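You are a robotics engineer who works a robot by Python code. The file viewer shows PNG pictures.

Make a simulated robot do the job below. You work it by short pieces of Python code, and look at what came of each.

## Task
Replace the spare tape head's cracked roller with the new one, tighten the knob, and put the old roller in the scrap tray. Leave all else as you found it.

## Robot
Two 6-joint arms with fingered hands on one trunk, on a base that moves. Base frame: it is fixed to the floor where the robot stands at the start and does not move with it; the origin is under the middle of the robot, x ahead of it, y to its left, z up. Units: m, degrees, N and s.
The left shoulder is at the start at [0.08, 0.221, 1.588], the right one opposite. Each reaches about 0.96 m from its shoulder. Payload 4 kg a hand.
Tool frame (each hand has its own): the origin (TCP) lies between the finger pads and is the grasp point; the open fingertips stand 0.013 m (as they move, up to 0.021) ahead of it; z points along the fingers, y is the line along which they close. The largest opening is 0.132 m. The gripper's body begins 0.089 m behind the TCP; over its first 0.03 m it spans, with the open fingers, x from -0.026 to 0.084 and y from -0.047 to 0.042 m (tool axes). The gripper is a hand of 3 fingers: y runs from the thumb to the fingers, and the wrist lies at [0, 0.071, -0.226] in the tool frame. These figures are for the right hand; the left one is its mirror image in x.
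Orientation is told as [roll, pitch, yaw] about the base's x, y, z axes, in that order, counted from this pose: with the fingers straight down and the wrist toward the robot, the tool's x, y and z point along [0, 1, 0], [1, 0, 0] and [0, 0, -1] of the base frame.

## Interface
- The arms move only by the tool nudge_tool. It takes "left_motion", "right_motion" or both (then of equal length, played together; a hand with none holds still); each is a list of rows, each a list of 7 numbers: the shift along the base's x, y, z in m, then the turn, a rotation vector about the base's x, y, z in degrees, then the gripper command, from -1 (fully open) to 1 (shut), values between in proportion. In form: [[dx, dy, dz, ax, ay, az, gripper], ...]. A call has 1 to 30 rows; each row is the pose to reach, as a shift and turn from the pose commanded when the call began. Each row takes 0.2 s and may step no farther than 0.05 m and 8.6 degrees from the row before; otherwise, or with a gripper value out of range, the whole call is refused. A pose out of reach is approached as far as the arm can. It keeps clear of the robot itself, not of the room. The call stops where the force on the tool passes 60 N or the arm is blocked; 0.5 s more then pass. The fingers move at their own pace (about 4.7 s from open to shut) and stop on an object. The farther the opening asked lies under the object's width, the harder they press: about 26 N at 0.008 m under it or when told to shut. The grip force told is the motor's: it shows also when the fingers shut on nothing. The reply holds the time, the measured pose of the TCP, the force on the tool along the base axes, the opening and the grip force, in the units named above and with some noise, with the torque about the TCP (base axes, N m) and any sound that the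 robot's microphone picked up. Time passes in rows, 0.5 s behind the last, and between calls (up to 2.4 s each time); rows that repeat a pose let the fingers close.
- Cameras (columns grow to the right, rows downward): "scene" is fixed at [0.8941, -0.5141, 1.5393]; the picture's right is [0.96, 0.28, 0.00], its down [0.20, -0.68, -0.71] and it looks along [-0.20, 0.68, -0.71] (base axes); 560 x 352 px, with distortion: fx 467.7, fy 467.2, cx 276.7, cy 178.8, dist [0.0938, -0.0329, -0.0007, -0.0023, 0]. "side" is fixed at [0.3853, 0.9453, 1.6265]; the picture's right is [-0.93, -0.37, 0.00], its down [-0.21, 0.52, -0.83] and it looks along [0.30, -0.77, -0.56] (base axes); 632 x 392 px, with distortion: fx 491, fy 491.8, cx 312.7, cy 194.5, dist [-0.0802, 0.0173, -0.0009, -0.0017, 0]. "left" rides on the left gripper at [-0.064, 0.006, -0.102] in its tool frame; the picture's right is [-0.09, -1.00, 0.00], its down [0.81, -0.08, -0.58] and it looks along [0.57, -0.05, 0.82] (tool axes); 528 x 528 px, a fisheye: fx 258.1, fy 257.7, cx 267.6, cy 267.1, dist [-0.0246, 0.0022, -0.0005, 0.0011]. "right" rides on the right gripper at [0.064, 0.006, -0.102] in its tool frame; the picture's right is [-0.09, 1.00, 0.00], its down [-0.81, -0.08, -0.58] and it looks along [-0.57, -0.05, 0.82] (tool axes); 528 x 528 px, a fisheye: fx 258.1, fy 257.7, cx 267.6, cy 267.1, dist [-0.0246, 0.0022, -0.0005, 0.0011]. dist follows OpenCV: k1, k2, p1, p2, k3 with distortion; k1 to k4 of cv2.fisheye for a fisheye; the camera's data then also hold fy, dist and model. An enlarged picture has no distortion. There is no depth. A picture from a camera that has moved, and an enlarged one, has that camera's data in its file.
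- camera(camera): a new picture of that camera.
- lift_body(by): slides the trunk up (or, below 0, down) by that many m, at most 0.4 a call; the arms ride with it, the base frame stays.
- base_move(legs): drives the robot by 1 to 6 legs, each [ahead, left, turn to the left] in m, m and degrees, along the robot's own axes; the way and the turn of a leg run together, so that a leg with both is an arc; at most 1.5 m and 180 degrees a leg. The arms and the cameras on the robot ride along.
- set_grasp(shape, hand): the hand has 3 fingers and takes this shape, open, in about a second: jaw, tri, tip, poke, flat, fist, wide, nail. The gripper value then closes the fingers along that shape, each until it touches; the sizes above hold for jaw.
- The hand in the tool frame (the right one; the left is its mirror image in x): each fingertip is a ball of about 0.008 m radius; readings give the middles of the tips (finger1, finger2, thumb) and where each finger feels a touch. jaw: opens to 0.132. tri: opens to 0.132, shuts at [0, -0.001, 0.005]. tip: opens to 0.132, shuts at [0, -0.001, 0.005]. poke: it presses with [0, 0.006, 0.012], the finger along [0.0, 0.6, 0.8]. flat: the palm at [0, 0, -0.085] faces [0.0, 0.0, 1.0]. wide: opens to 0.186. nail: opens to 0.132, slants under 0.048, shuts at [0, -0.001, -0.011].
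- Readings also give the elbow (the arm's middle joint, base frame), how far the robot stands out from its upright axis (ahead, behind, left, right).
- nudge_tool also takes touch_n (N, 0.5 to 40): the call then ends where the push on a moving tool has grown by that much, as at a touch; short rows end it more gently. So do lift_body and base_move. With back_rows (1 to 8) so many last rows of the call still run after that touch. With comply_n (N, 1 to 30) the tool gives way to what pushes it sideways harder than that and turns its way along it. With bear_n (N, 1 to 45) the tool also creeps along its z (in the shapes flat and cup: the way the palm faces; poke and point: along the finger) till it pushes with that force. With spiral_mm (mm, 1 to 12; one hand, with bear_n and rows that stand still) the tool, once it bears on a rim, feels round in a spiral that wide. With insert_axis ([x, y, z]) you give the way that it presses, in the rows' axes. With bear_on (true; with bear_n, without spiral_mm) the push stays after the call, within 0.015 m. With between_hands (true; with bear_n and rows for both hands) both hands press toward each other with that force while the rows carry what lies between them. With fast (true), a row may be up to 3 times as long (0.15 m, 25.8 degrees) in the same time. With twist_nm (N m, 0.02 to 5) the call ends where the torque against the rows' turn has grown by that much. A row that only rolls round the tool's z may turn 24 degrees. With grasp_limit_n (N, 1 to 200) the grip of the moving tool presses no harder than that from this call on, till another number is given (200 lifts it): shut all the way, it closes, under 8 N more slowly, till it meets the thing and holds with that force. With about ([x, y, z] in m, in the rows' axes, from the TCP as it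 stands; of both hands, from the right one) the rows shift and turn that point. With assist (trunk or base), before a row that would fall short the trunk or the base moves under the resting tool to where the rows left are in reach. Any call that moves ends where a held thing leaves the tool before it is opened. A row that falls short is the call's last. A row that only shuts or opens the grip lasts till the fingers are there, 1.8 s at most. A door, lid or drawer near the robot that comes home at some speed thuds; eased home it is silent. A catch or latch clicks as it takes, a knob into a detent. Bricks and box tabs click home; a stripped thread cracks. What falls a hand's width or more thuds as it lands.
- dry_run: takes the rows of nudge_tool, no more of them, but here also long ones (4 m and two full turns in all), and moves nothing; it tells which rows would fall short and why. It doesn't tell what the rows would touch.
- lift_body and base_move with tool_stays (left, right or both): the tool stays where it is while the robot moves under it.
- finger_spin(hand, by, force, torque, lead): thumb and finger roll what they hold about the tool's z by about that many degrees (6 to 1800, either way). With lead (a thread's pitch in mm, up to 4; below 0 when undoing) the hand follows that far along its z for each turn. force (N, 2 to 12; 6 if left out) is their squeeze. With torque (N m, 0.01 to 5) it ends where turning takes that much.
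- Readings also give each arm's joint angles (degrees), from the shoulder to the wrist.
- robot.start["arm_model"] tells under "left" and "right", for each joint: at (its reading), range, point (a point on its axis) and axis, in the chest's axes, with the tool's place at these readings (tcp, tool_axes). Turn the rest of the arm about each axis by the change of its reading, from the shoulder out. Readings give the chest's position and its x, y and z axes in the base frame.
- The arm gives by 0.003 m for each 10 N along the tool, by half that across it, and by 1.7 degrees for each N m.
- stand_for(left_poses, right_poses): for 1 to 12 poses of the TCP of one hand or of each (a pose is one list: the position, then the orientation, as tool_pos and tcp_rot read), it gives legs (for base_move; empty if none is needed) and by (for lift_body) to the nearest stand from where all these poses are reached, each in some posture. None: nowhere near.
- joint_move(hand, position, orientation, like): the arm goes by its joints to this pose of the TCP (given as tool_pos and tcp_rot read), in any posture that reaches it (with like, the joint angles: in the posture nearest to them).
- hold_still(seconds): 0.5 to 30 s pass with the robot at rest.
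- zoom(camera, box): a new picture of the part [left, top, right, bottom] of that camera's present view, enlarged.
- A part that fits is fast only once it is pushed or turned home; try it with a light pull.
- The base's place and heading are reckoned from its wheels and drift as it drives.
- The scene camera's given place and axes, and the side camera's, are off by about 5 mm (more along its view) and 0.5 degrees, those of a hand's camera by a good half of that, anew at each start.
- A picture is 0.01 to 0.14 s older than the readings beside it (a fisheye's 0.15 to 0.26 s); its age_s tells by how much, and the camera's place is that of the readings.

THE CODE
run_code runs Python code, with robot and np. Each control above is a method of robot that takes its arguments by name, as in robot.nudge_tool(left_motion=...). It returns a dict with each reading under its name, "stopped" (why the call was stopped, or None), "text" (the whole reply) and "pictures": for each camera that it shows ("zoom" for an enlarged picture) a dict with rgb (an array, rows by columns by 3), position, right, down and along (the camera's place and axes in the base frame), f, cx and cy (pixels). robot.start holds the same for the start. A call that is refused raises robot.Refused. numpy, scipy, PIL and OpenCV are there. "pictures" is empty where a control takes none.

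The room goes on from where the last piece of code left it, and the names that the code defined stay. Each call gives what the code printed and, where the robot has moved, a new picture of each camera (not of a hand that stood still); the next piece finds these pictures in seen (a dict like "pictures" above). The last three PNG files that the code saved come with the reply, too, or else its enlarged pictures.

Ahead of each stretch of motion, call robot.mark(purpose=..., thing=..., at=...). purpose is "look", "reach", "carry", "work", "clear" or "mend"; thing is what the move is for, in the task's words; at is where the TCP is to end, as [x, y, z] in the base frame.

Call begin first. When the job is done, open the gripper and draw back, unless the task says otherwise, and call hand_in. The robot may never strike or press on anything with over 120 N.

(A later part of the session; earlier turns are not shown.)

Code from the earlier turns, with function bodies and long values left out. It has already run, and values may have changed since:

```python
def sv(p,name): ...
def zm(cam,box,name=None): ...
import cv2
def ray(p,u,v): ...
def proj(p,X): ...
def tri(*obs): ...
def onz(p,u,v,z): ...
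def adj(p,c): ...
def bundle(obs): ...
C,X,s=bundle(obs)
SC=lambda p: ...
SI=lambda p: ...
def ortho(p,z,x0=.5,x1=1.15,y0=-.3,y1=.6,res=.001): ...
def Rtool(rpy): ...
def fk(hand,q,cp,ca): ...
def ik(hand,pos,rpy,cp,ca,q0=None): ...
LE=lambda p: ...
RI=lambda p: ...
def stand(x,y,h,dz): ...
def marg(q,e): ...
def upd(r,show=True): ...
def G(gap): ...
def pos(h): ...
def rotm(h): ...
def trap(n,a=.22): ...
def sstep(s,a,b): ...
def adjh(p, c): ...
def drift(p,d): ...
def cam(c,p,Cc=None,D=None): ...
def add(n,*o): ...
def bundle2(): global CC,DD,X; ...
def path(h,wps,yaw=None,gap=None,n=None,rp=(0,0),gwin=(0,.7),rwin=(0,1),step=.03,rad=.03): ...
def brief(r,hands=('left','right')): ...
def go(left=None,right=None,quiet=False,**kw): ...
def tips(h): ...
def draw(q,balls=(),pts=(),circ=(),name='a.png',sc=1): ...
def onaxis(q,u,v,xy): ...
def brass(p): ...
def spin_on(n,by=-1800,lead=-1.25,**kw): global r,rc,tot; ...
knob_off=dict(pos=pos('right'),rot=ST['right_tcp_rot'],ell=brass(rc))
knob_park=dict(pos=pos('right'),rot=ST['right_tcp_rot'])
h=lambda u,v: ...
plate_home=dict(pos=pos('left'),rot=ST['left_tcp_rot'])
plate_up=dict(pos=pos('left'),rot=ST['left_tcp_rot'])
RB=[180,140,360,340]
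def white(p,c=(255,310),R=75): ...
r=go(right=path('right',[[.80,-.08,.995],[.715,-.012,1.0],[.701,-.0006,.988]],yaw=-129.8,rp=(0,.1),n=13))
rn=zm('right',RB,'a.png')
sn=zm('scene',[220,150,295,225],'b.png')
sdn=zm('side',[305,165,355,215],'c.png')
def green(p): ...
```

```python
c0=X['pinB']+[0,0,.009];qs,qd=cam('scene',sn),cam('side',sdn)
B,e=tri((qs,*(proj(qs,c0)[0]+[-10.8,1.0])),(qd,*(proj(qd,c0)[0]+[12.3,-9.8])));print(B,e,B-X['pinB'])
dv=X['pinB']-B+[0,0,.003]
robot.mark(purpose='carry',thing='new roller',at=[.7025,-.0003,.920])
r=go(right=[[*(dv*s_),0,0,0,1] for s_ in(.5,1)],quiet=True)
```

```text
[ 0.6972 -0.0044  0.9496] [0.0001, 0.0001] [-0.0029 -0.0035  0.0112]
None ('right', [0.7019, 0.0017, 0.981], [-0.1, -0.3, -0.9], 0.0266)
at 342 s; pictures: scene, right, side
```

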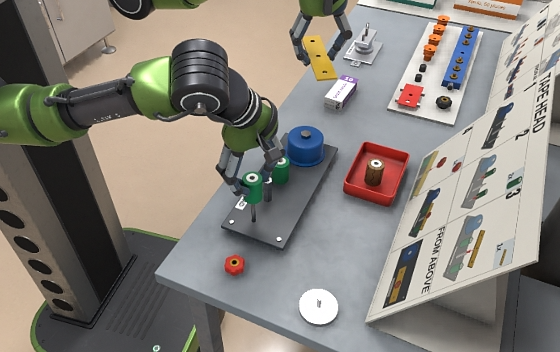

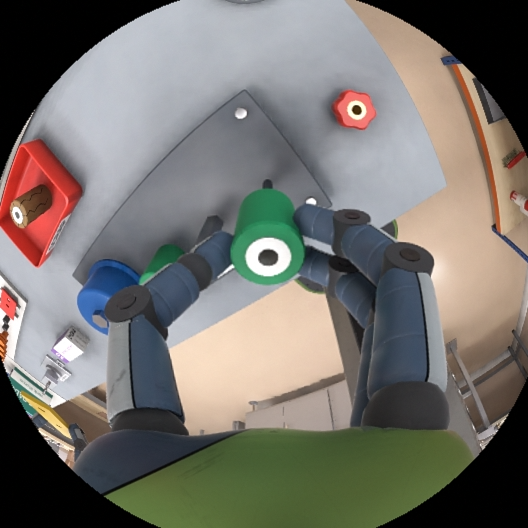

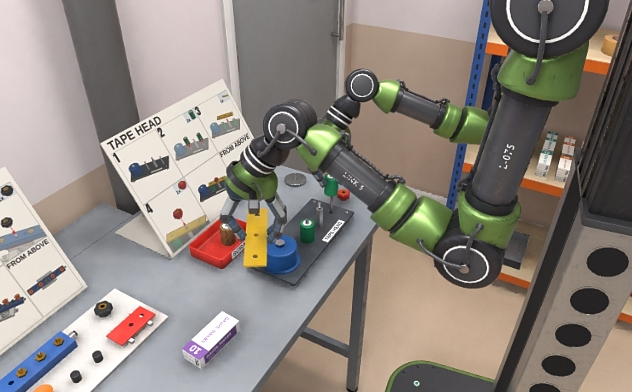

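```python
sn=zm('scene',[220,150,295,225],'b.png');sdn=zm('side',[305,165,355,215],'c.png')
for p,rows,(a,b) in((sn,(220,228,236),(195,320)),(sdn,(190,200,210,220),(255,400))):
    g=green(p)
    for v in rows:
        u=np.where(g[v,a:b])[0]+a
        if len(u):print(v,u.min(),u.max(),(u.min()+u.max())/2)
for p,c,nm in((sn,'scene','b.png'),(sdn,'side','c.png')):
    draw(cam(c,p),(),[X['pinB']],[(X['pinB']+[0,0,.003],.017),(X['pinB']+[0,0,.052],.017)],nm,2)
```

```text
220 228 302 265.0
228 216 301 258.5
236 219 296 257.5
190 271 377 324.0
200 271 376 323.5
210 271 375 323.0
220 272 374 323.0
at 342 s; pictures: b.png, c.png
```

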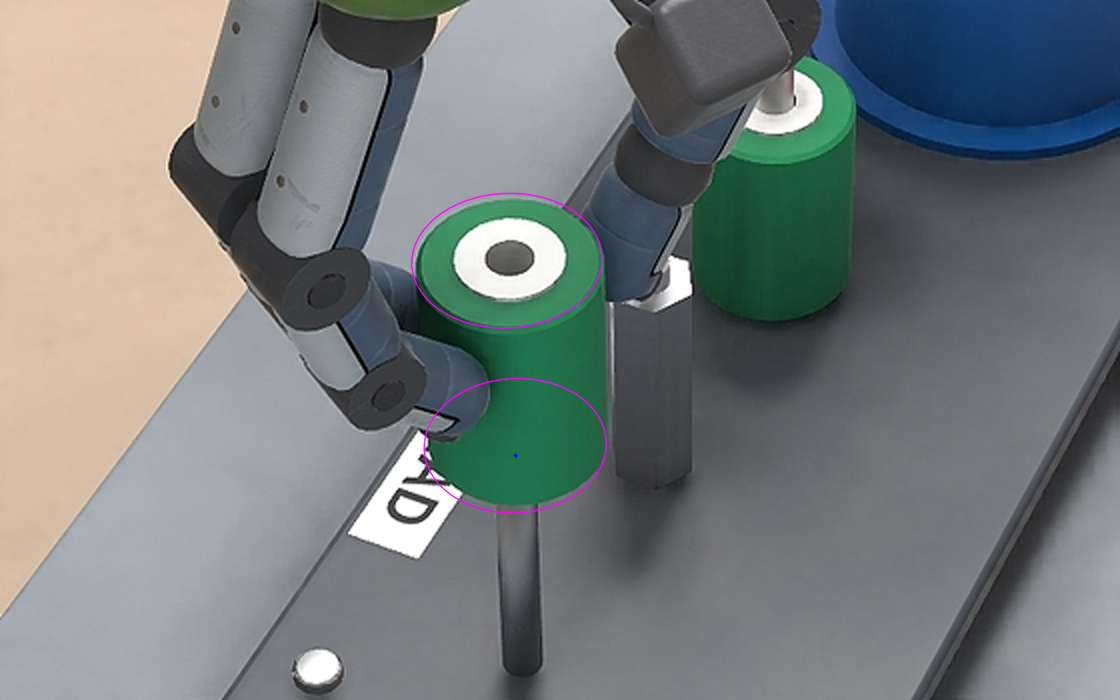

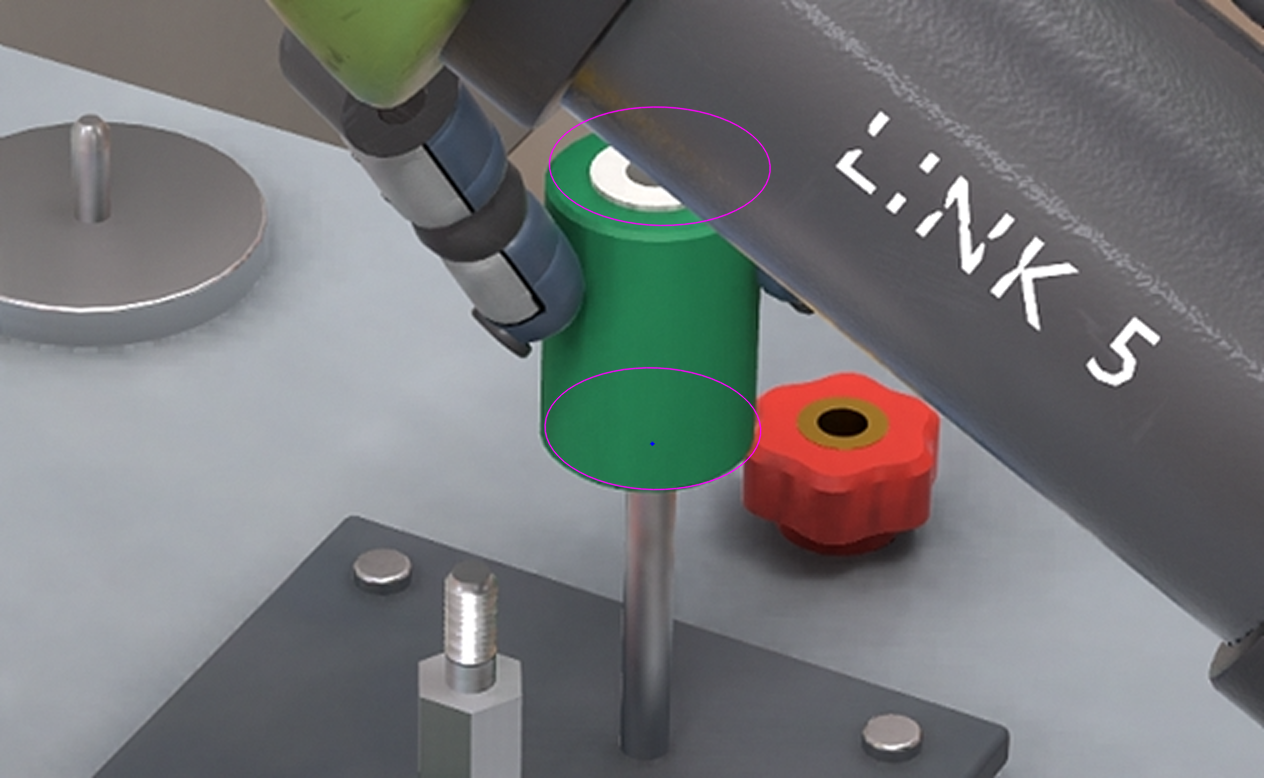

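```python
robot.mark(purpose='carry',thing='new roller',at=[.7019,.0007,.918])
zs=[.001,.003,.006,.009,.013,.018,.024,.030,.036,.042,.048,.053,.057,.060,.062,.064,.066,.068]
r=go(right=[[-.0001,-.001,-z,0,0,0,1] for z in zs],touch_n=4)
rn=zm('right',RB,'a.png');sn=zm('scene',[220,165,295,240],'b.png');sdn=zm('side',[305,175,355,225],'c.png')
```

```text
stopped: stopped in row 17 (right hand): the force on the tool changed by as much as was asked; the commanded pose now lies on the row's line, as far along as the tool got
time_s: 345.9
right_tool_pos: [0.7034, 0.0004, 0.9178]
right_tcp_rot: [0.0, 0.1, -130.0]
right_force: [-0.9, -0.4, 0.4]
right_torque: [-0.01, -0.02, 0.0]
right_finger_gap: 0.0272
right_grip_force: 9.7
right_shape: tip
right_fingertips: [[0.0119, 0.0206, 0.0051], [-0.012, 0.0204, 0.0037], [-0.0003, -0.0221, 0.0038]]
right_touch: [[0.0101, 0.0161, 0.0047], [-0.0091, 0.0142, 0.004], [0.0012, -0.0146, 0.0041]]
right_joint angles: [-12.0, -8.6, 0.0, 107.3, 25.6, -67.3, 138.6]
right joints allow a turn about the tool's z of: [20.0, -80.0]
stopped in row 17 (right hand): the force on the tool changed by as much as was asked; the commanded pose now lies on the row's line, as far along as the tool got
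at 346 s; pictures: scene, right, side, a.png, b.png, c.png
```

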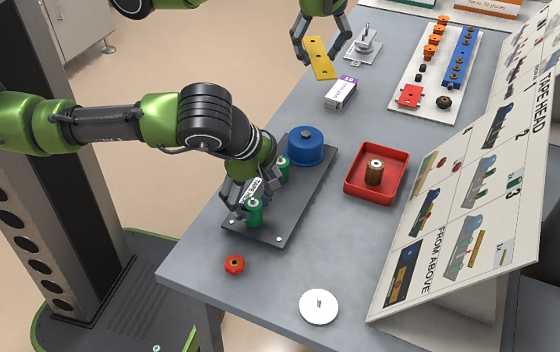

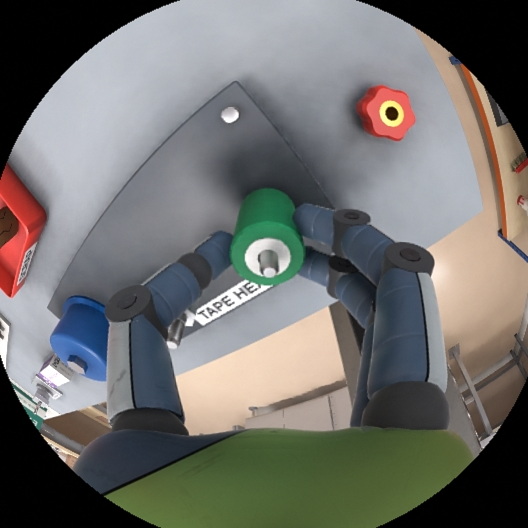

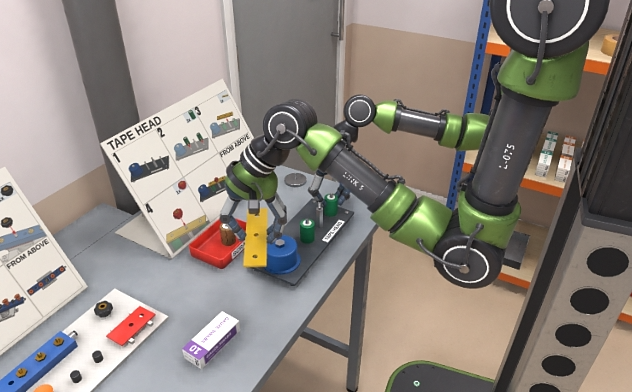

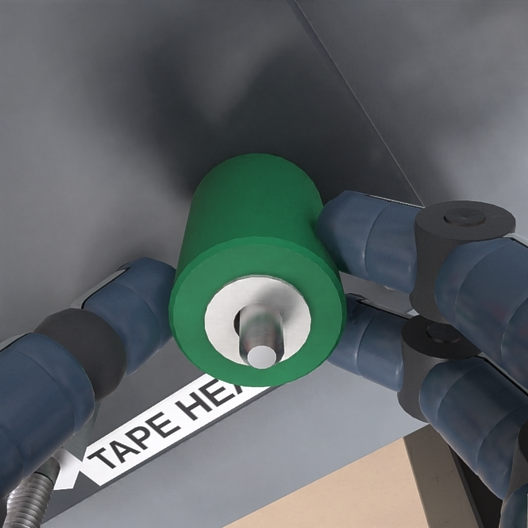

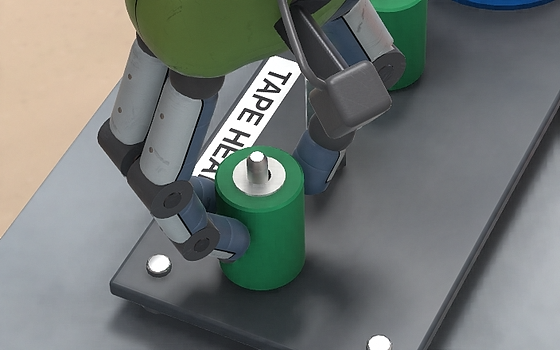

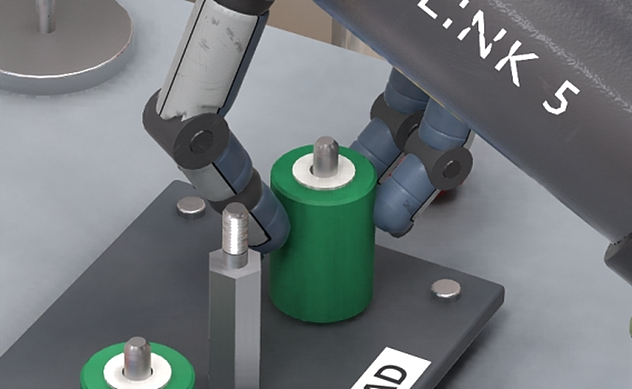

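```python
robot.mark(purpose='clear',thing='new roller',at=[.7025,0,.918])
r=go(right=[[-.0005,-.0005,0,0,0,0,G(.048)],[-.0005,-.0005,0,0,0,0,G(.048)]],quiet=True)
p=pos('right');print(plate_home,plate_up,knob_park)
if r['right_finger_gap']>.04:
    rR=path('right',[[p[0],p[1],.975],[.6996,-.098,.975],[.6996,-.098,.8778]],yaw=-84.7,n=18,rwin=(.25,.8),rad=.022);rR+=[rR[-1]]*3
    rL=[[0,0,0,0,0,0,1]]*3+path('left',[[.7102,.058,1.0],[.7102,.058,.961]],yaw=171.9,rp=(-.2,0),n=18,rwin=(0,.8),rad=.025)
    d=robot.dry_run(left_motion=rL,right_motion=rR)['text'];print(d)
    if 'fall short' not in d:
        robot.mark(purpose='carry',thing='plate of the tape head',at=[.7104,.0576,.936])
        r=go(left=rL,right=rR)
```

```text
None ('right', [0.7035, 0.0005, 0.9178], [-0.4, -0.2, -0.5], 0.0473)
{'pos': array([0.7112, 0.0573, 0.9359]), 'rot': [-0.2, 0.0, 171.9]} {'pos': array([0.7097, 0.058 , 0.9698]), 'rot': [-0.2, 0.0, 171.9]} {'pos': array([ 0.6996, -0.098 ,  0.8768]), 'rot': [-0.1, 0.0, -84.7]}
every row is in reach
left fingertips at the last pose, as now bent (base frame): [[0.686, 0.073, 0.956], [0.683, 0.049, 0.956], [0.736, 0.053, 0.957]]
right fingertips at the last pose, as now bent (base frame): [[0.713, -0.129, 0.874], [0.689, -0.13, 0.874], [0.695, -0.066, 0.875]]
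stopped: None
time_s: 352.1
left_tool_pos: [0.7096, 0.0567, 0.9597]
left_tcp_rot: [-0.2, 0.0, 172.2]
left_force: [-0.4, -1.1, -0.6]
left_torque: [-0.03, -0.02, 0.0]
left_finger_gap: 0.0359
left_grip_force: 11.6
left_shape: jaw
left_fingertips: [[-0.0118, 0.0258, 0.0051], [0.0124, 0.0255, 0.0058], [-0.0003, -0.0259, 0.0035]]
left_touch: [[-0.012, 0.0201, 0.0052], [0.0128, 0.0197, 0.0053], [-0.0002, -0.0201, 0.004]]
left_joint angles: [-40.2, 2.3, 0.0, 102.7, -21.5, -71.0, -146.8]
right_tool_pos: [0.6973, -0.1002, 0.8786]
right_tcp_rot: [0.0, 0.0, -84.8]
right_force: [0.4, -1.5, 0.3]
right_torque: [0.02, 0.02, 0.0]
right_finger_gap: 0.0473
right_grip_force: 0.1
right_shape: tip
right_fingertips: [[0.0128, 0.0317, 0.0049], [-0.0123, 0.0319, 0.0048], [-0.0001, -0.0319, 0.0039]]
right_joint angles: [7.4, -1.8, 0.0, 93.7, 39.4, -99.6, 81.2]
left joints allow a turn about the tool's z of: [20.0, -80.0]
right joints allow a turn about the tool's z of: [80.0, -30.0]
at 352 s; pictures: scene, right, left, side
```

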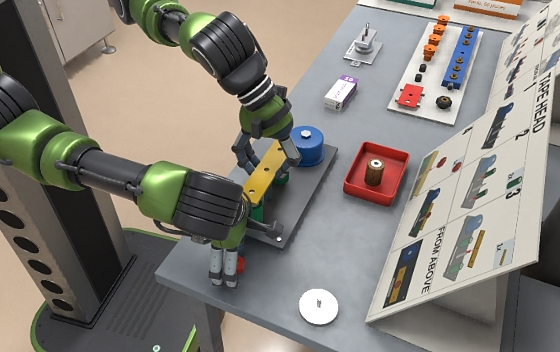

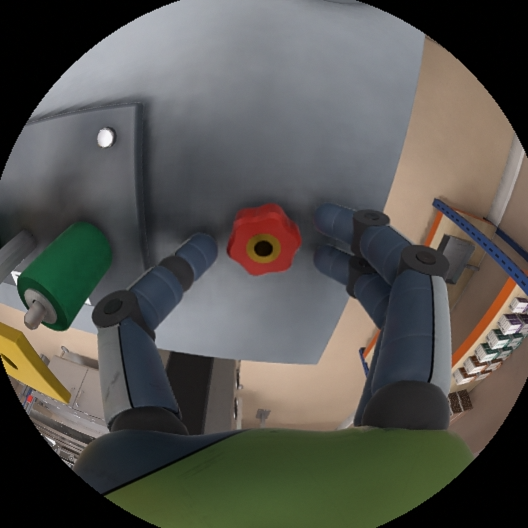

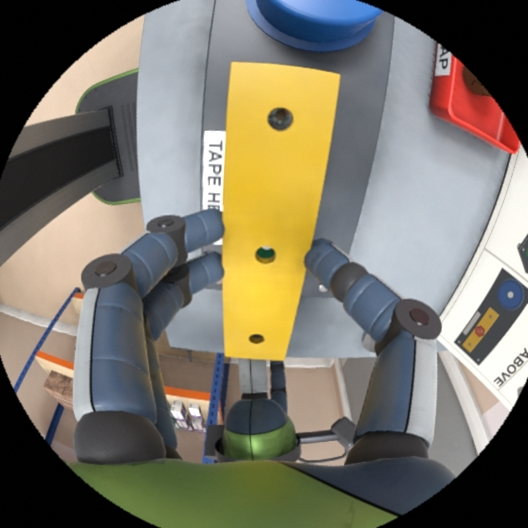

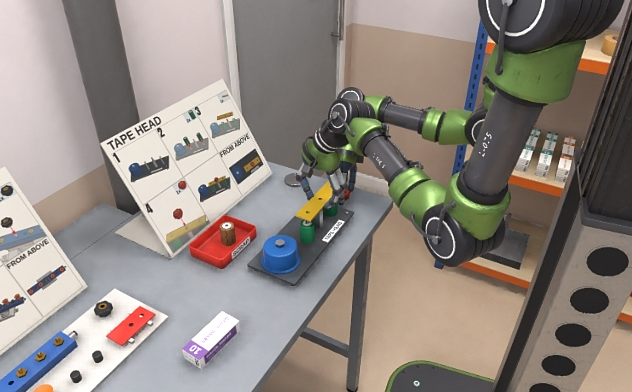

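```python
l5=zm('left',[200,80,360,360],'a.png');ss=zm('scene',[235,135,305,205],'b.png');sd=zm('side',[292,170,348,232],'c.png')
rk=zm('right',[190,180,350,340]);print(brass(rk),knob_off['ell'])
zt=.9348+pos('left')[2]-.9365
K3=[X[k] for k in('stud','pinB','pinG')]
for p,c,nm in((l5,'L','a.png'),(ss,'scene','b.png'),(sd,'side','c.png')):
    draw(cam(c,p),(),K3,[([k[0],k[1],zt],.0048) for k in K3],nm,2)
```

```text
((242.93836975097656, 231.76943969726562), (92.41946411132812, 107.09359741210938), 90.6670913696289) ((252.60060119628906, 242.4229278564453), (92.59677124023438, 107.83440399169922), 86.41036987304688)
at 352 s; pictures: a.png, b.png, c.png
```

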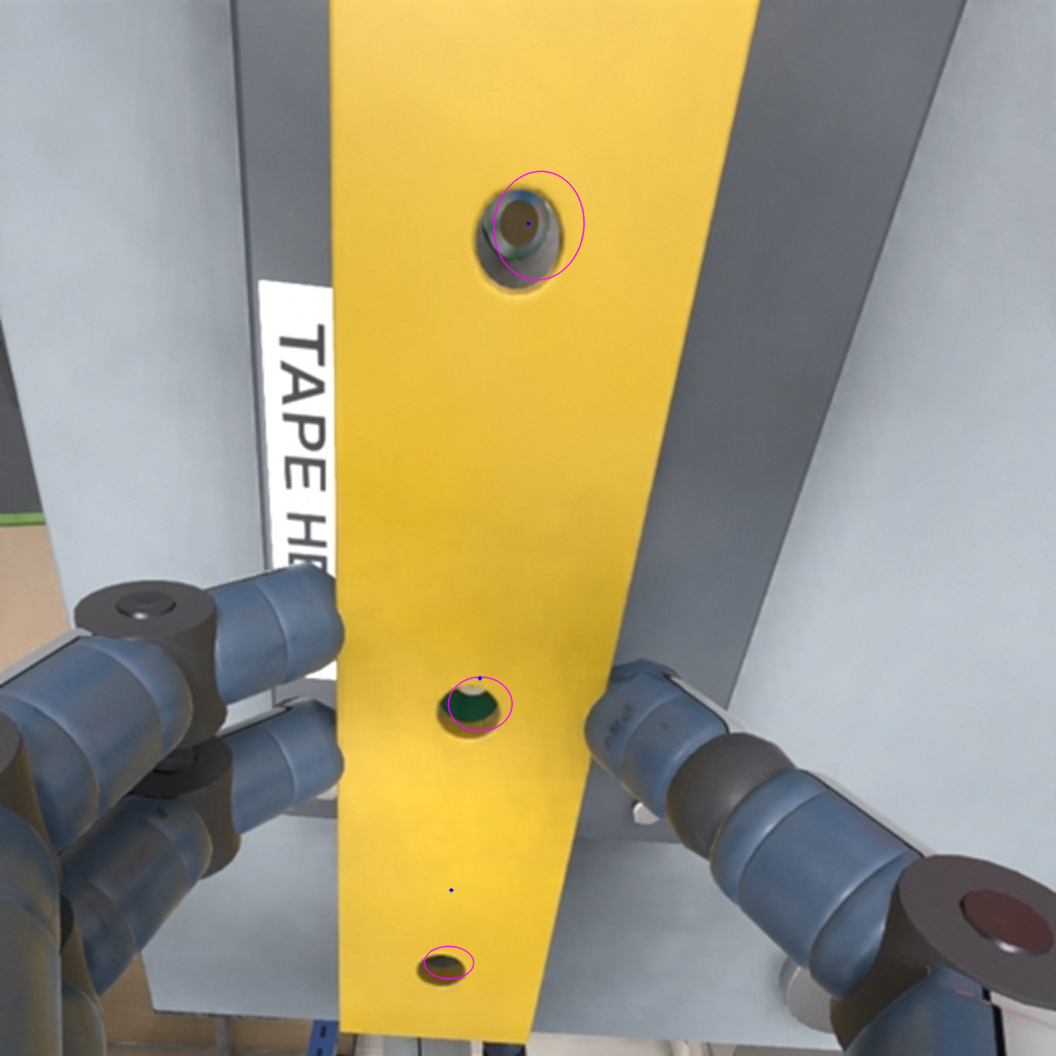

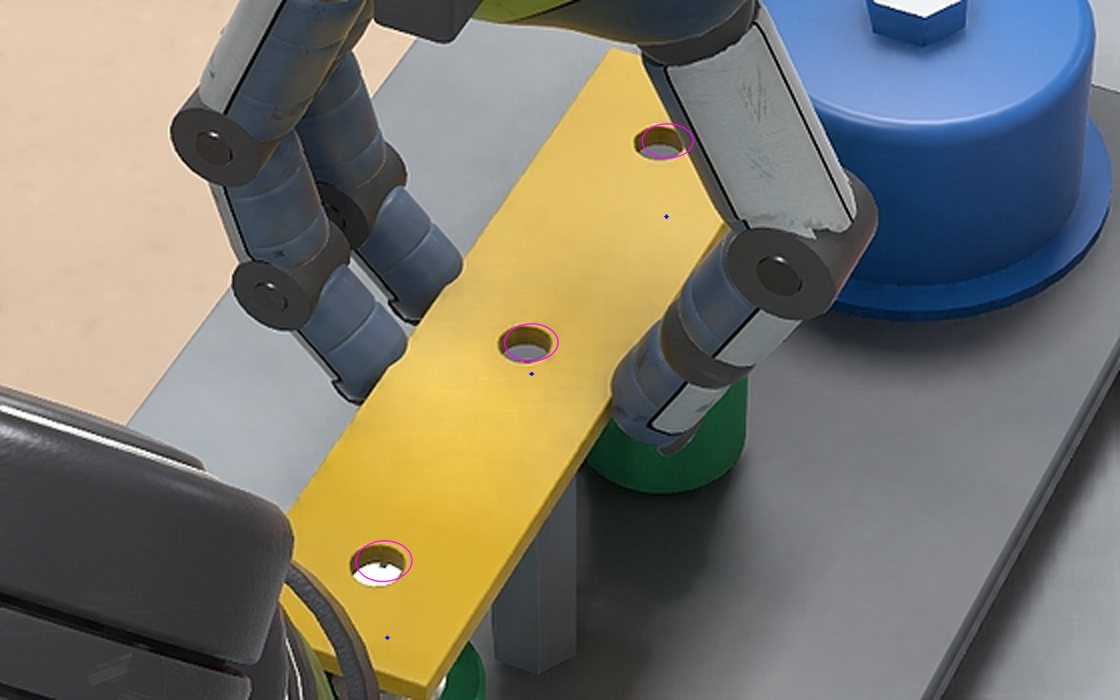

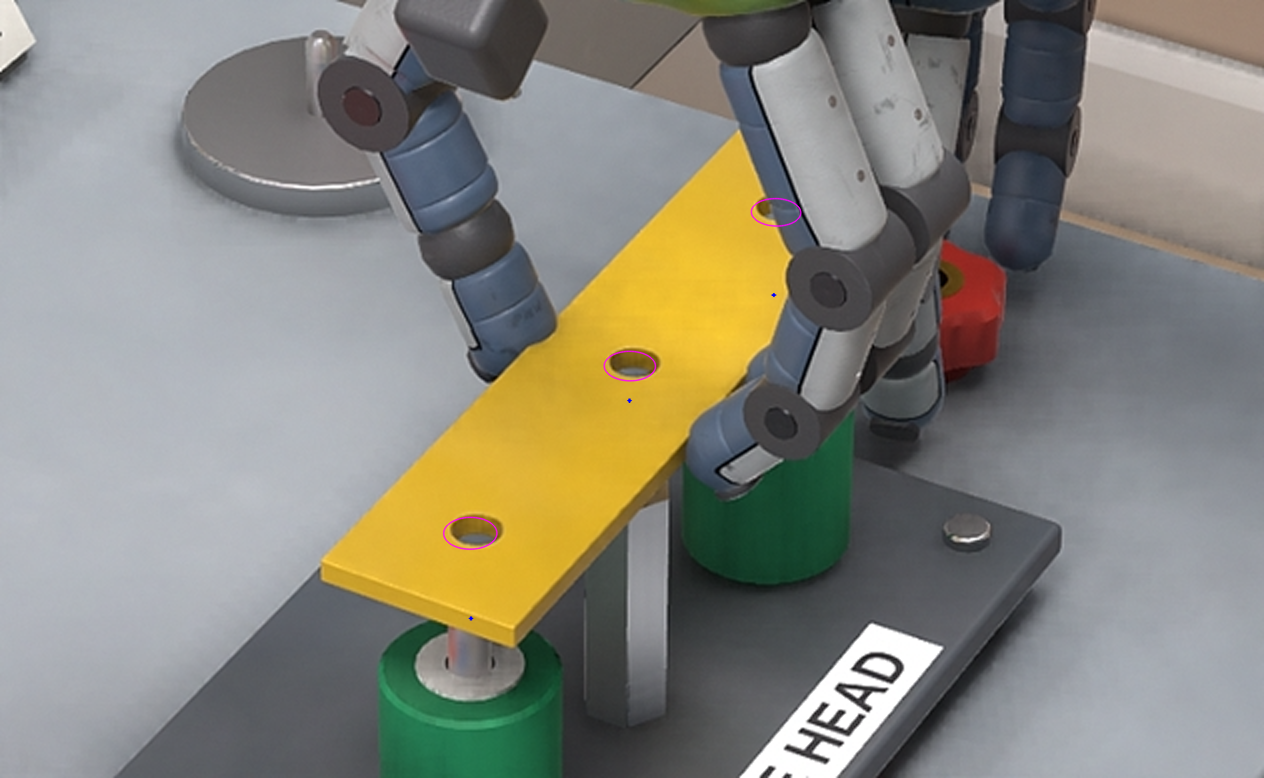

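```python
robot.mark(purpose='carry',thing='plate of the tape head',at=[.7103,.0577,.936])
zs=[.001,.003,.005,.008,.011,.014,.017,.020,.022,.024,.026,.028]
r=go(left=[[.0007,.001,-z,0,0,-.15,1] for z in zs],touch_n=4)
l5=zm('left',[200,80,360,360],'a.png');ss=zm('scene',[235,145,305,205],'b.png');sd=zm('side',[292,180,348,232],'c.png')
```

```text
stopped: stopped in row 12 (left hand): the force on the tool changed by as much as was asked; the commanded pose now lies on the row's line, as far along as the tool got
time_s: 355.3
left_tool_pos: [0.7108, 0.0577, 0.935]
left_tcp_rot: [-0.2, -0.2, 171.6]
left_force: [0.4, 0.0, 0.0]
left_torque: [-0.01, 0.05, -0.02]
left_finger_gap: 0.0364
left_grip_force: 12.0
left_shape: jaw
left_fingertips: [[-0.0118, 0.0258, 0.0051], [0.0124, 0.0255, 0.0058], [-0.0003, -0.0259, 0.0035]]
left_touch: [[-0.0116, 0.0203, 0.005], [0.0117, 0.0198, 0.0054], [0.0, -0.0194, 0.0045]]
left_joint angles: [-39.9, 1.8, 0.0, 99.3, -21.6, -67.2, -146.1]
left joints allow a turn about the tool's z of: [20.0, -80.0]
stopped in row 12 (left hand): the force on the tool changed by as much as was asked; the commanded pose now lies on the row's line, as far along as the tool got
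at 355 s; pictures: scene, left, side, a.png, b.png, c.png
```

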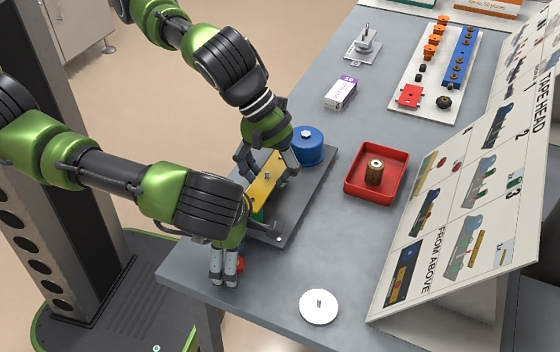

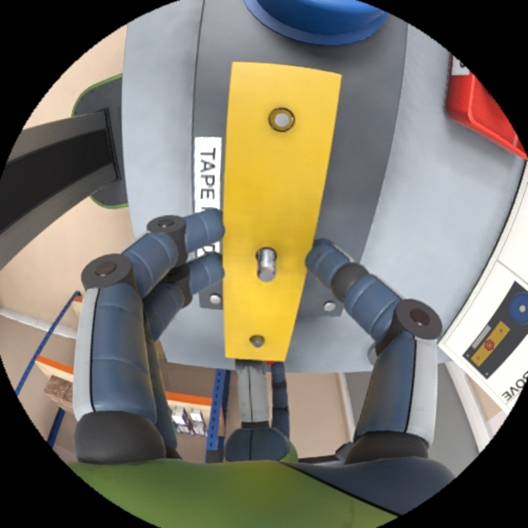

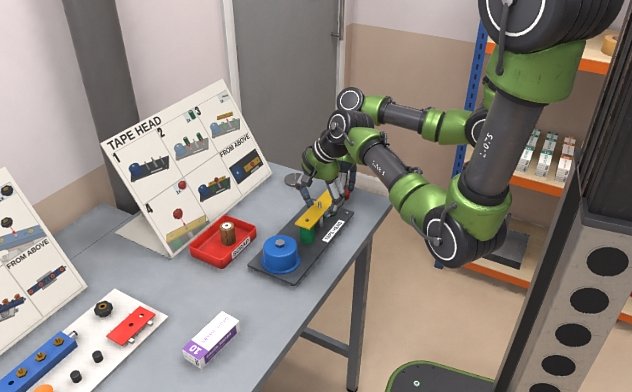

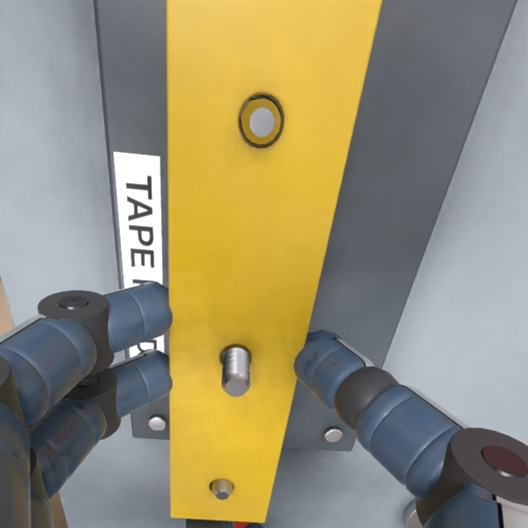

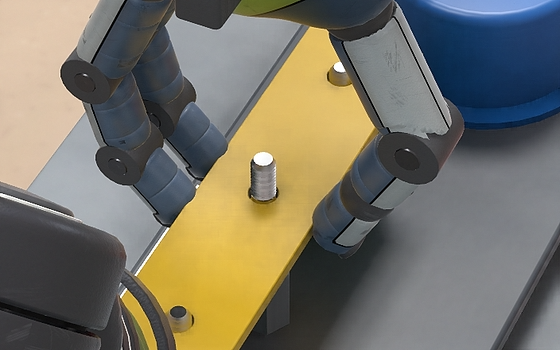

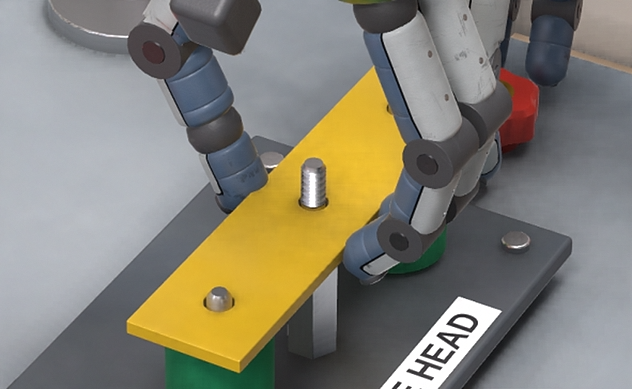

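```python
robot.mark(purpose='reach',thing='knob',at=[.699,-.0986,.878])
r=go(left=[[0,0,0,0,0,0,G(.06)]]*3,right=[[.0014,.0016,-.0005,0,0,0,G(.042)]]+[[.0014,.0016,-.0005,0,0,0,1]]*2,grasp_limit_n=8)
rk=zm('right',[190,180,350,340],'a.png');print(brass(rk),knob_off['ell'])
ok=r['left_finger_gap']>.05 and r['right_grip_force']>5 and abs(brass(rk)[0][1]-242)<10
if ok:
    p=pos('left');q=pos('right')
    rL=path('left',[[p[0],p[1],1.0],[.738,.32,1.05]],yaw=-152,n=16,rwin=(.25,1));rL+=[rL[-1]]*4
    rR=[[0,0,0,0,0,0,1]]*3+path('right',[[q[0],q[1],.992],[.7105,.0577,.992],[.7105,.0577,.974]],yaw=-115,n=17,rwin=(.15,.85))
    d=robot.dry_run(left_motion=rL,right_motion=rR)['text'];print(d)
    if 'fall short' not in d:
        robot.mark(purpose='carry',thing='knob',at=[.7105,.0577,.958])
        r=go(left=rL,right=rR)
```

```text
stopped: None
time_s: 357.4
left_tool_pos: [0.7107, 0.0577, 0.935]
left_tcp_rot: [-0.2, -0.2, 171.6]
left_force: [0.3, 0.6, -0.4]
left_mean force: [-0.02, -0.01, 0.17]
left_torque: [0.04, 0.01, 0.01]
left_finger_gap: 0.0595
left_grip_force: 0.0
left_shape: jaw
left_fingertips: [[-0.0125, 0.0376, 0.0043], [0.0127, 0.0367, 0.0045], [-0.0005, -0.0394, 0.0034]]
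left_joint angles: [-39.9, 1.8, 0.0, 99.3, -21.6, -67.2, -146.1]
right_tool_pos: [0.6995, -0.0975, 0.877]
right_tcp_rot: [0.0, 0.0, -84.8]
right_force: [0.3, -0.5, -0.2]
right_mean force: [-0.11, -0.25, -0.09]
right_torque: [0.01, 0.03, 0.02]
right_finger_gap: 0.0268
right_grip_force: 6.3
right_shape: tip
right_fingertips: [[0.0123, 0.0218, 0.0052], [-0.012, 0.0205, 0.0056], [0.0006, -0.0196, 0.0041]]
right_touch: [[0.0102, 0.0155, 0.0042], [-0.0057, 0.0162, 0.0049], [0.0013, -0.0147, 0.0043]]
right_joint angles: [7.1, -1.7, 0.0, 93.4, 39.5, -99.3, 81.4]
left joints allow a turn about the tool's z of: [20.0, -80.0]
right joints allow a turn about the tool's z of: [80.0, -30.0]
((262.7446594238281, 237.51226806640625), (93.44981384277344, 108.239501953125), 86.05977630615234) ((252.60060119628906, 242.4229278564453), (92.59677124023438, 107.83440399169922), 86.41036987304688)
every row is in reach
left fingertips at the last pose, as now bent (base frame): [[0.699, 0.313, 1.046], [0.711, 0.292, 1.046], [0.772, 0.339, 1.047]]
right fingertips at the last pose, as now bent (base frame): [[0.712, 0.033, 0.97], [0.691, 0.044, 0.97], [0.719, 0.076, 0.971]]
stopped: None
time_s: 361.9
left_tool_pos: [0.7395, 0.3207, 1.0512]
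left_tcp_rot: [0.1, 0.2, -151.7]
left_force: [0.5, 0.1, -0.3]
left_torque: [0.03, 0.0, 0.01]
left_finger_gap: 0.0598
left_grip_force: 0.0
left_shape: jaw
left_fingertips: [[-0.0125, 0.0376, 0.0043], [0.0127, 0.0367, 0.0045], [-0.0005, -0.0394, 0.0034]]
left_joint angles: [-5.5, -1.9, 0.0, 123.2, -21.1, -86.4, -151.4]
right_tool_pos: [0.7091, 0.0579, 0.974]
right_tcp_rot: [-0.3, -0.2, -114.5]
right_force: [0.2, -0.4, 0.2]
right_torque: [0.01, -0.03, 0.0]
right_finger_gap: 0.0268
right_grip_force: 7.8
right_shape: tip
right_fingertips: [[0.0123, 0.0218, 0.0052], [-0.0127, 0.0214, 0.0047], [0.0006, -0.0196, 0.0041]]
right_touch: [[0.0102, 0.0168, 0.0053], [-0.0062, 0.0158, 0.0037], [0.001, -0.0127, 0.0035]]
right_joint angles: [-18.7, -2.1, 0.0, 110.1, 28.4, -79.7, 135.2]
left joints allow a turn about the tool's z of: [20.0, -50.0]
right joints allow a turn about the tool's z of: [30.0, -60.0]
at 362 s; pictures: scene, right, left, side, a.png
```

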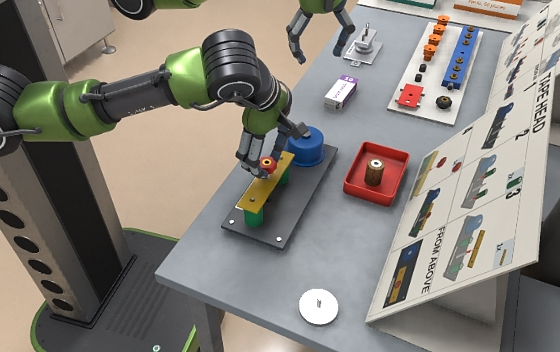

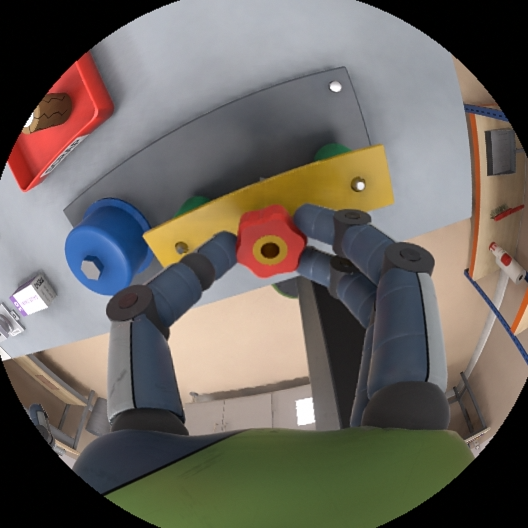

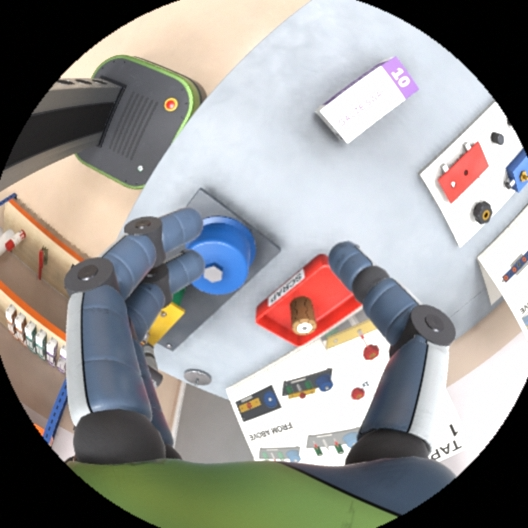

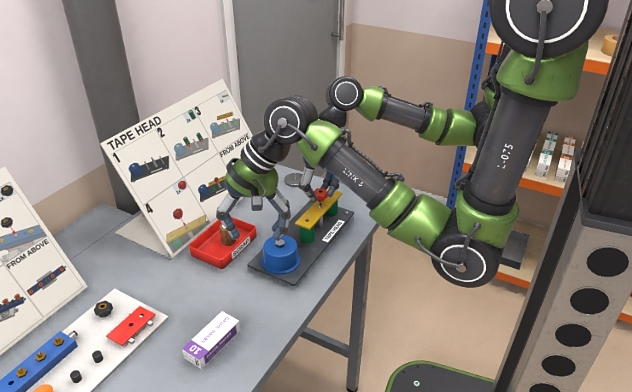

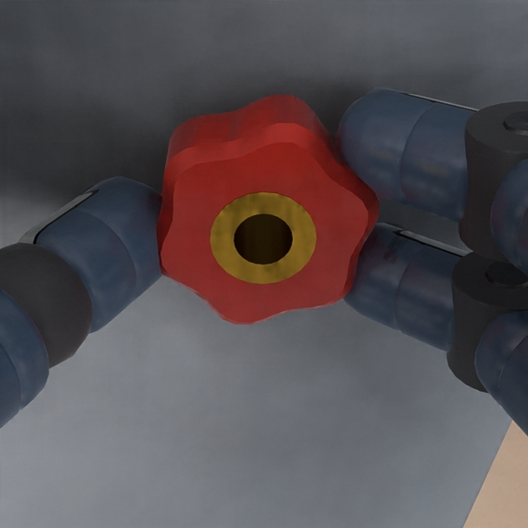

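```python
rk=zm('right',[190,180,350,340],'a.png');print(brass(rk))
ss=zm('scene',[240,140,300,195],'b.png');sd=zm('side',[297,175,343,218],'c.png')
zk=pos('right')[2]+.003;S=X['stud']
for p,c,nm in((ss,'scene','b.png'),(sd,'side','c.png')):
    draw(cam(c,p),(),[S,[S[0],S[1],zk]],[([S[0],S[1],zk],.0078)],nm,2)
    print(proj(cam(c,p),[S[0],S[1],zk]))
    try: print(brass(p))
    except Exception as e: print(e)
```

```text
((263.38800048828125, 237.36520385742188), (93.30863952636719, 108.43206024169922), 86.453369140625)
[[260.8792 136.5448]]
((258.1299133300781, 140.36695861816406), (42.743919372558594, 59.62417984008789), 89.55428314208984)
[[314.3655 157.4739]]
((316.6639099121094, 148.79421997070312), (35.46683883666992, 62.81541442871094), 90.34223937988281)
at 362 s; pictures: a.png, b.png, c.png
```

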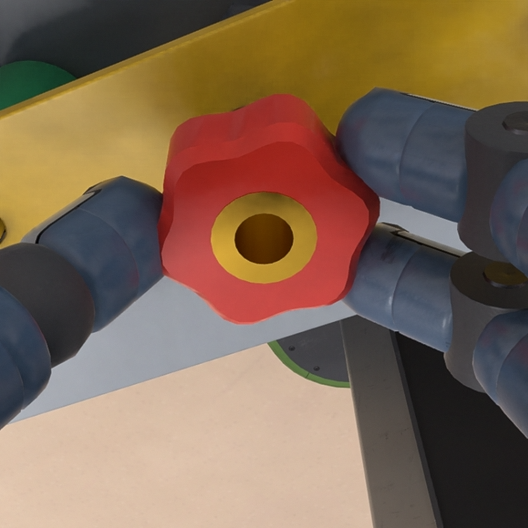

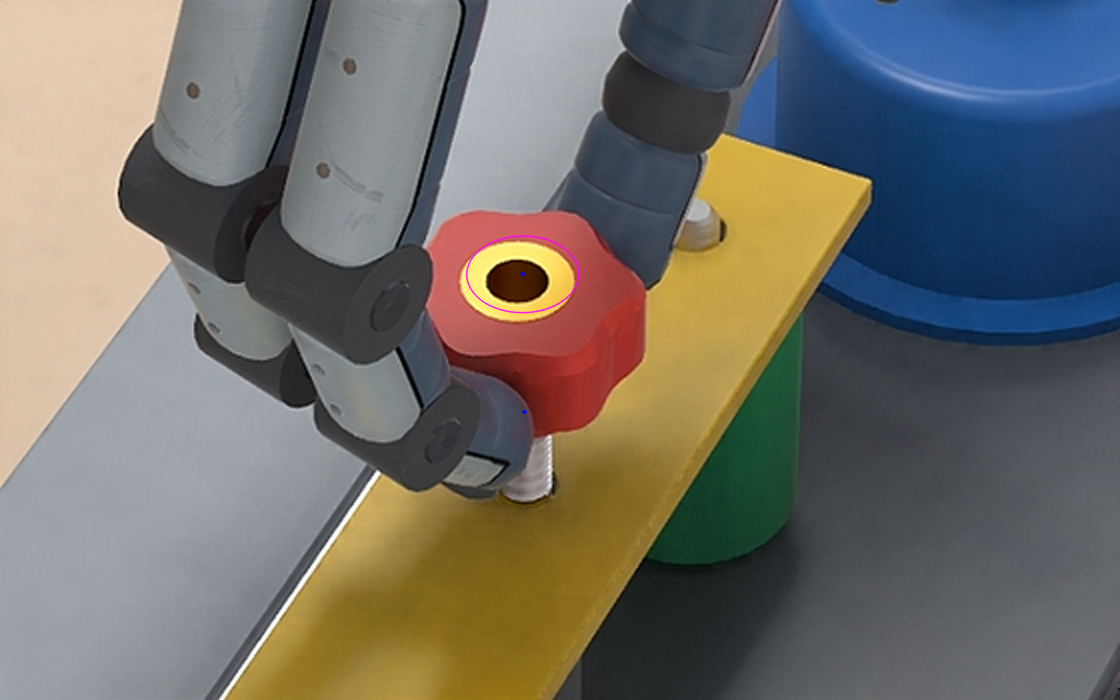

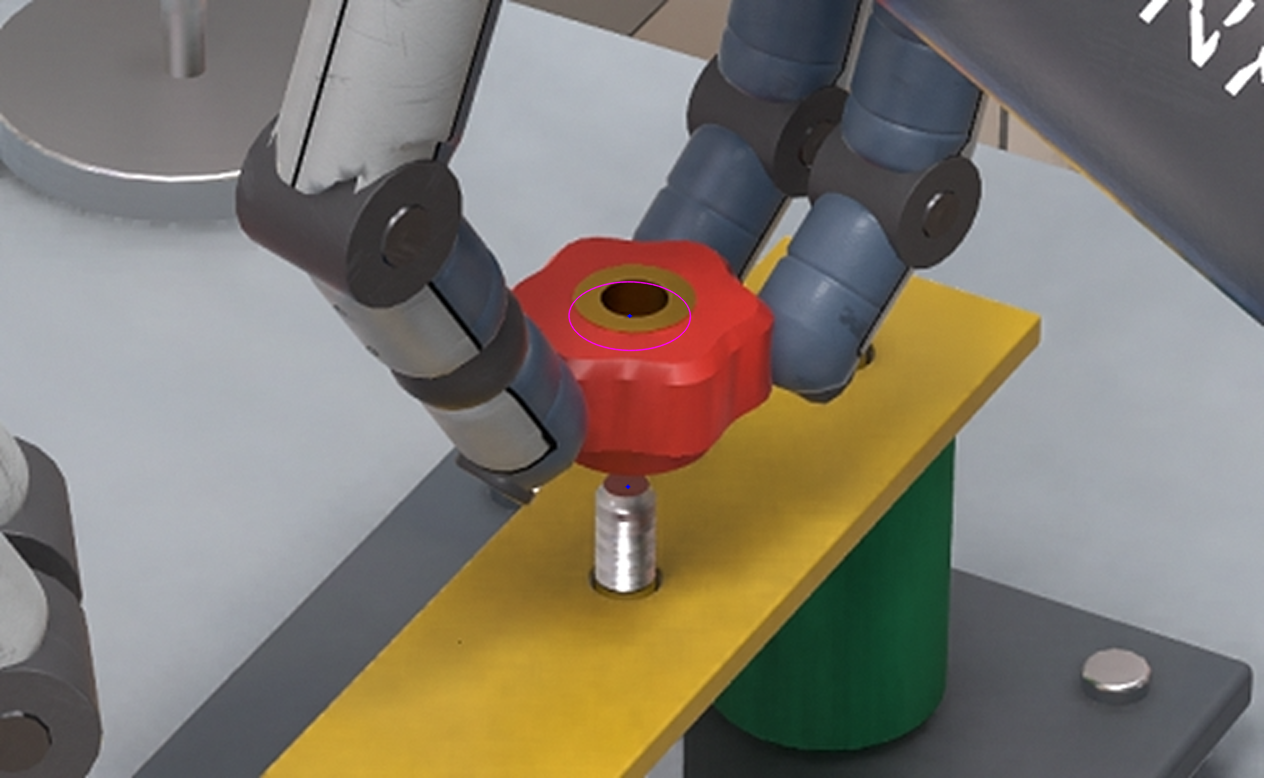

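```python
def knobtop():
    global ss,sd
    ss=zm('scene',[240,140,300,195],'b.png');sd=zm('side',[297,175,343,218],'c.png')
    return tri((cam('scene',ss),*brass(ss)[0]),(cam('side',sd),*brass(sd)[0]))
Kt,e=knobtop();dv=X['knob']-Kt;print(Kt,e,dv)
robot.mark(purpose='carry',thing='knob',at=[.7095,.060,.958])
zs=[.001,.003,.005,.007,.009,.011,.013,.015,.0165,.018,.0195,.021]
r=go(right=[[dv[0],dv[1]-.0003,-z,0,0,0,1] for z in zs],touch_n=3)
rk=zm('right',[190,180,350,340],'a.png');print(brass(rk))
Kt,e=knobtop();print(Kt,e,Kt-X['knob'])
```

```text
[0.7085 0.0554 0.9779] [0.0002, 0.0002] [ 0.      0.0025 -0.0221]
stopped: stopped in row 12 (right hand): the force on the tool changed by as much as was asked; the commanded pose now lies on the row's line, as far along as the tool got
time_s: 365.1
right_tool_pos: [0.7109, 0.0604, 0.9581]
right_tcp_rot: [-0.2, -0.2, -114.5]
right_force: [-0.3, -0.3, 0.1]
right_torque: [-0.01, 0.02, 0.0]
right_finger_gap: 0.0268
right_grip_force: 8.0
right_shape: tip
right_fingertips: [[0.0123, 0.0218, 0.0052], [-0.0127, 0.0214, 0.0047], [0.0006, -0.0196, 0.0041]]
right_touch: [[0.0092, 0.0161, 0.0052], [-0.0074, 0.0165, 0.0044], [0.0012, -0.0128, 0.0037]]
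right_joint angles: [-19.0, -2.4, 0.0, 107.5, 28.5, -76.9, 134.1]
right joints allow a turn about the tool's z of: [30.0, -60.0]
stopped in row 12 (right hand): the force on the tool changed by as much as was asked; the commanded pose now lies on the row's line, as far along as the tool got
((262.8385009765625, 238.9094696044922), (92.5362319946289, 108.27577209472656), 87.82981872558594)
[0.7084 0.058  0.9604] [0.0002, 0.0002] [-0.0001  0.0001  0.0046]
at 365 s; pictures: scene, right, side, a.png, b.png, c.png
```

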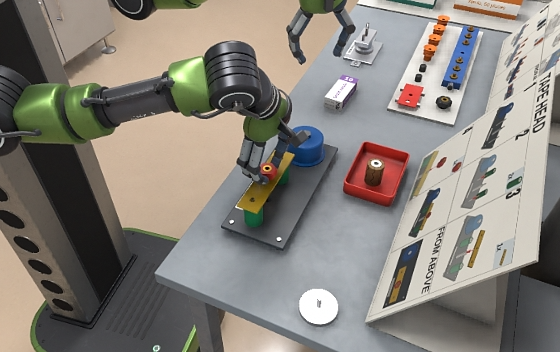

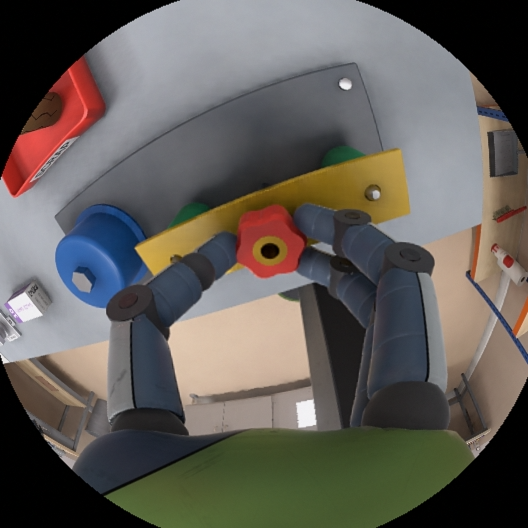

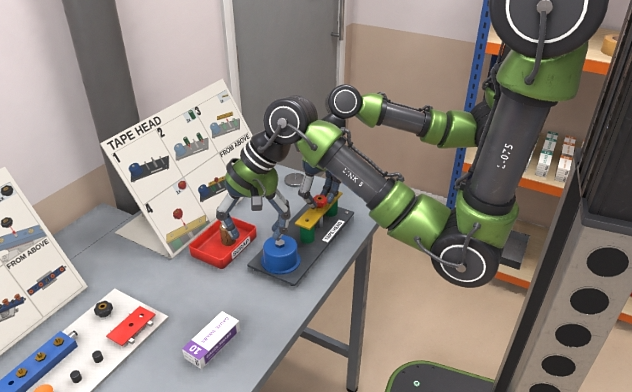

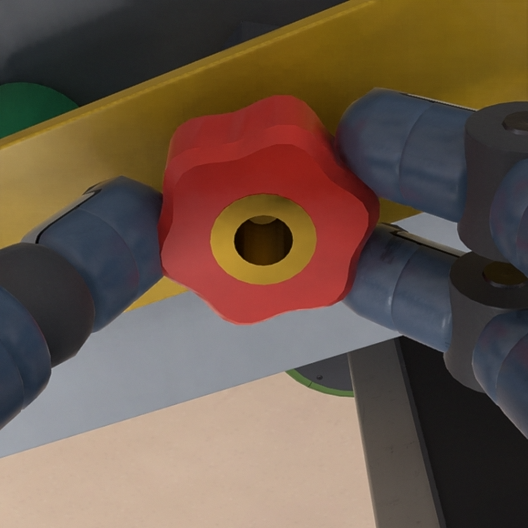

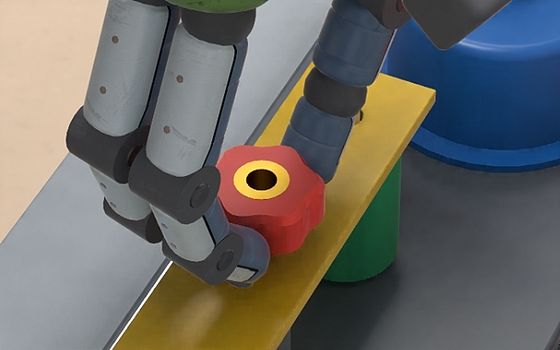

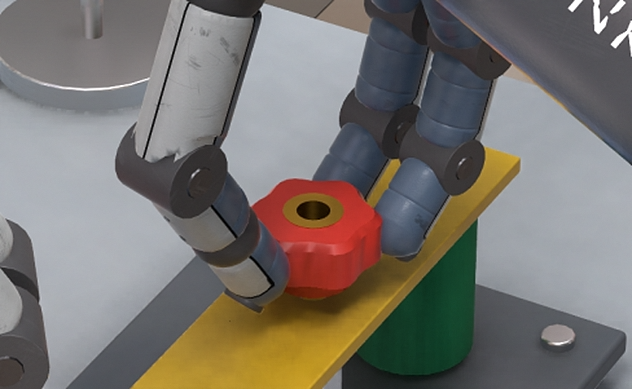

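```python
robot.mark(purpose='work',thing='knob',at=[.7103,.058,.953])
r=go(right=[[0,0,-.0001*(i+1),0,0,-7*(i+1),1] for i in range(4)],about=[-.0006,-.002,0],twist_nm=.3,quiet=True)
KX=np.array([.7103,.058])
rows=[[0,0,0,0,0,0,G(.042)]]+path('right',[[*KX,.958]],yaw=-82.5,n=11)
for w in rows:w[6]=G(.042)
r=go(right=rows,quiet=True)
tot=28
spin_on(1,by=360,lead=1.25,force=8,torque=.2)
ss=zm('scene',[240,140,300,195],'b.png');sd=zm('side',[297,175,343,218],'c.png')
try:
    Kt,e=knobtop();print(Kt,e,Kt-X['knob'])
except Exception as ex: print(ex)
```

```text
None ('right', [0.7117, 0.0598, 0.9561], [0.5, 0.4, 1.8], 0.0268)
None ('right', [0.7095, 0.0581, 0.9567], [0.0, -1.0, 0.2], 0.0416)
None 388.0 8 [0.7114, 0.0573, 0.9545] [-0.6, -0.1, -112.4] 0.0346 0.1 [248.  254.1  90.2 107.2  89.9]
stopped: None
time_s: 415.5
right_tool_pos: [0.7114, 0.0573, 0.9545]
right_tcp_rot: [-0.6, -0.1, -112.4]
right_force: [-0.3, 0.3, -0.5]
right_mean force: [0.25, 0.04, -0.31]
right_torque: [0.01, 0.0, 0.03]
right_finger_gap: 0.0346
right_grip_force: 0.1
right_shape: tip
right_fingertips: [[0.0125, 0.0244, 0.0052], [-0.0122, 0.025, 0.0049], [0.0, -0.0272, 0.0038]]
right_joint angles: [-18.0, -2.0, 0.0, 106.7, 30.4, -78.4, 131.3]
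fingers rolled: 360.0
strokes: 8
[0.7084 0.058  0.9591] [0.0002, 0.0002] [-0.0001  0.0001  0.0033]
at 416 s; pictures: scene, right, side, a.png, b.png, c.png
```

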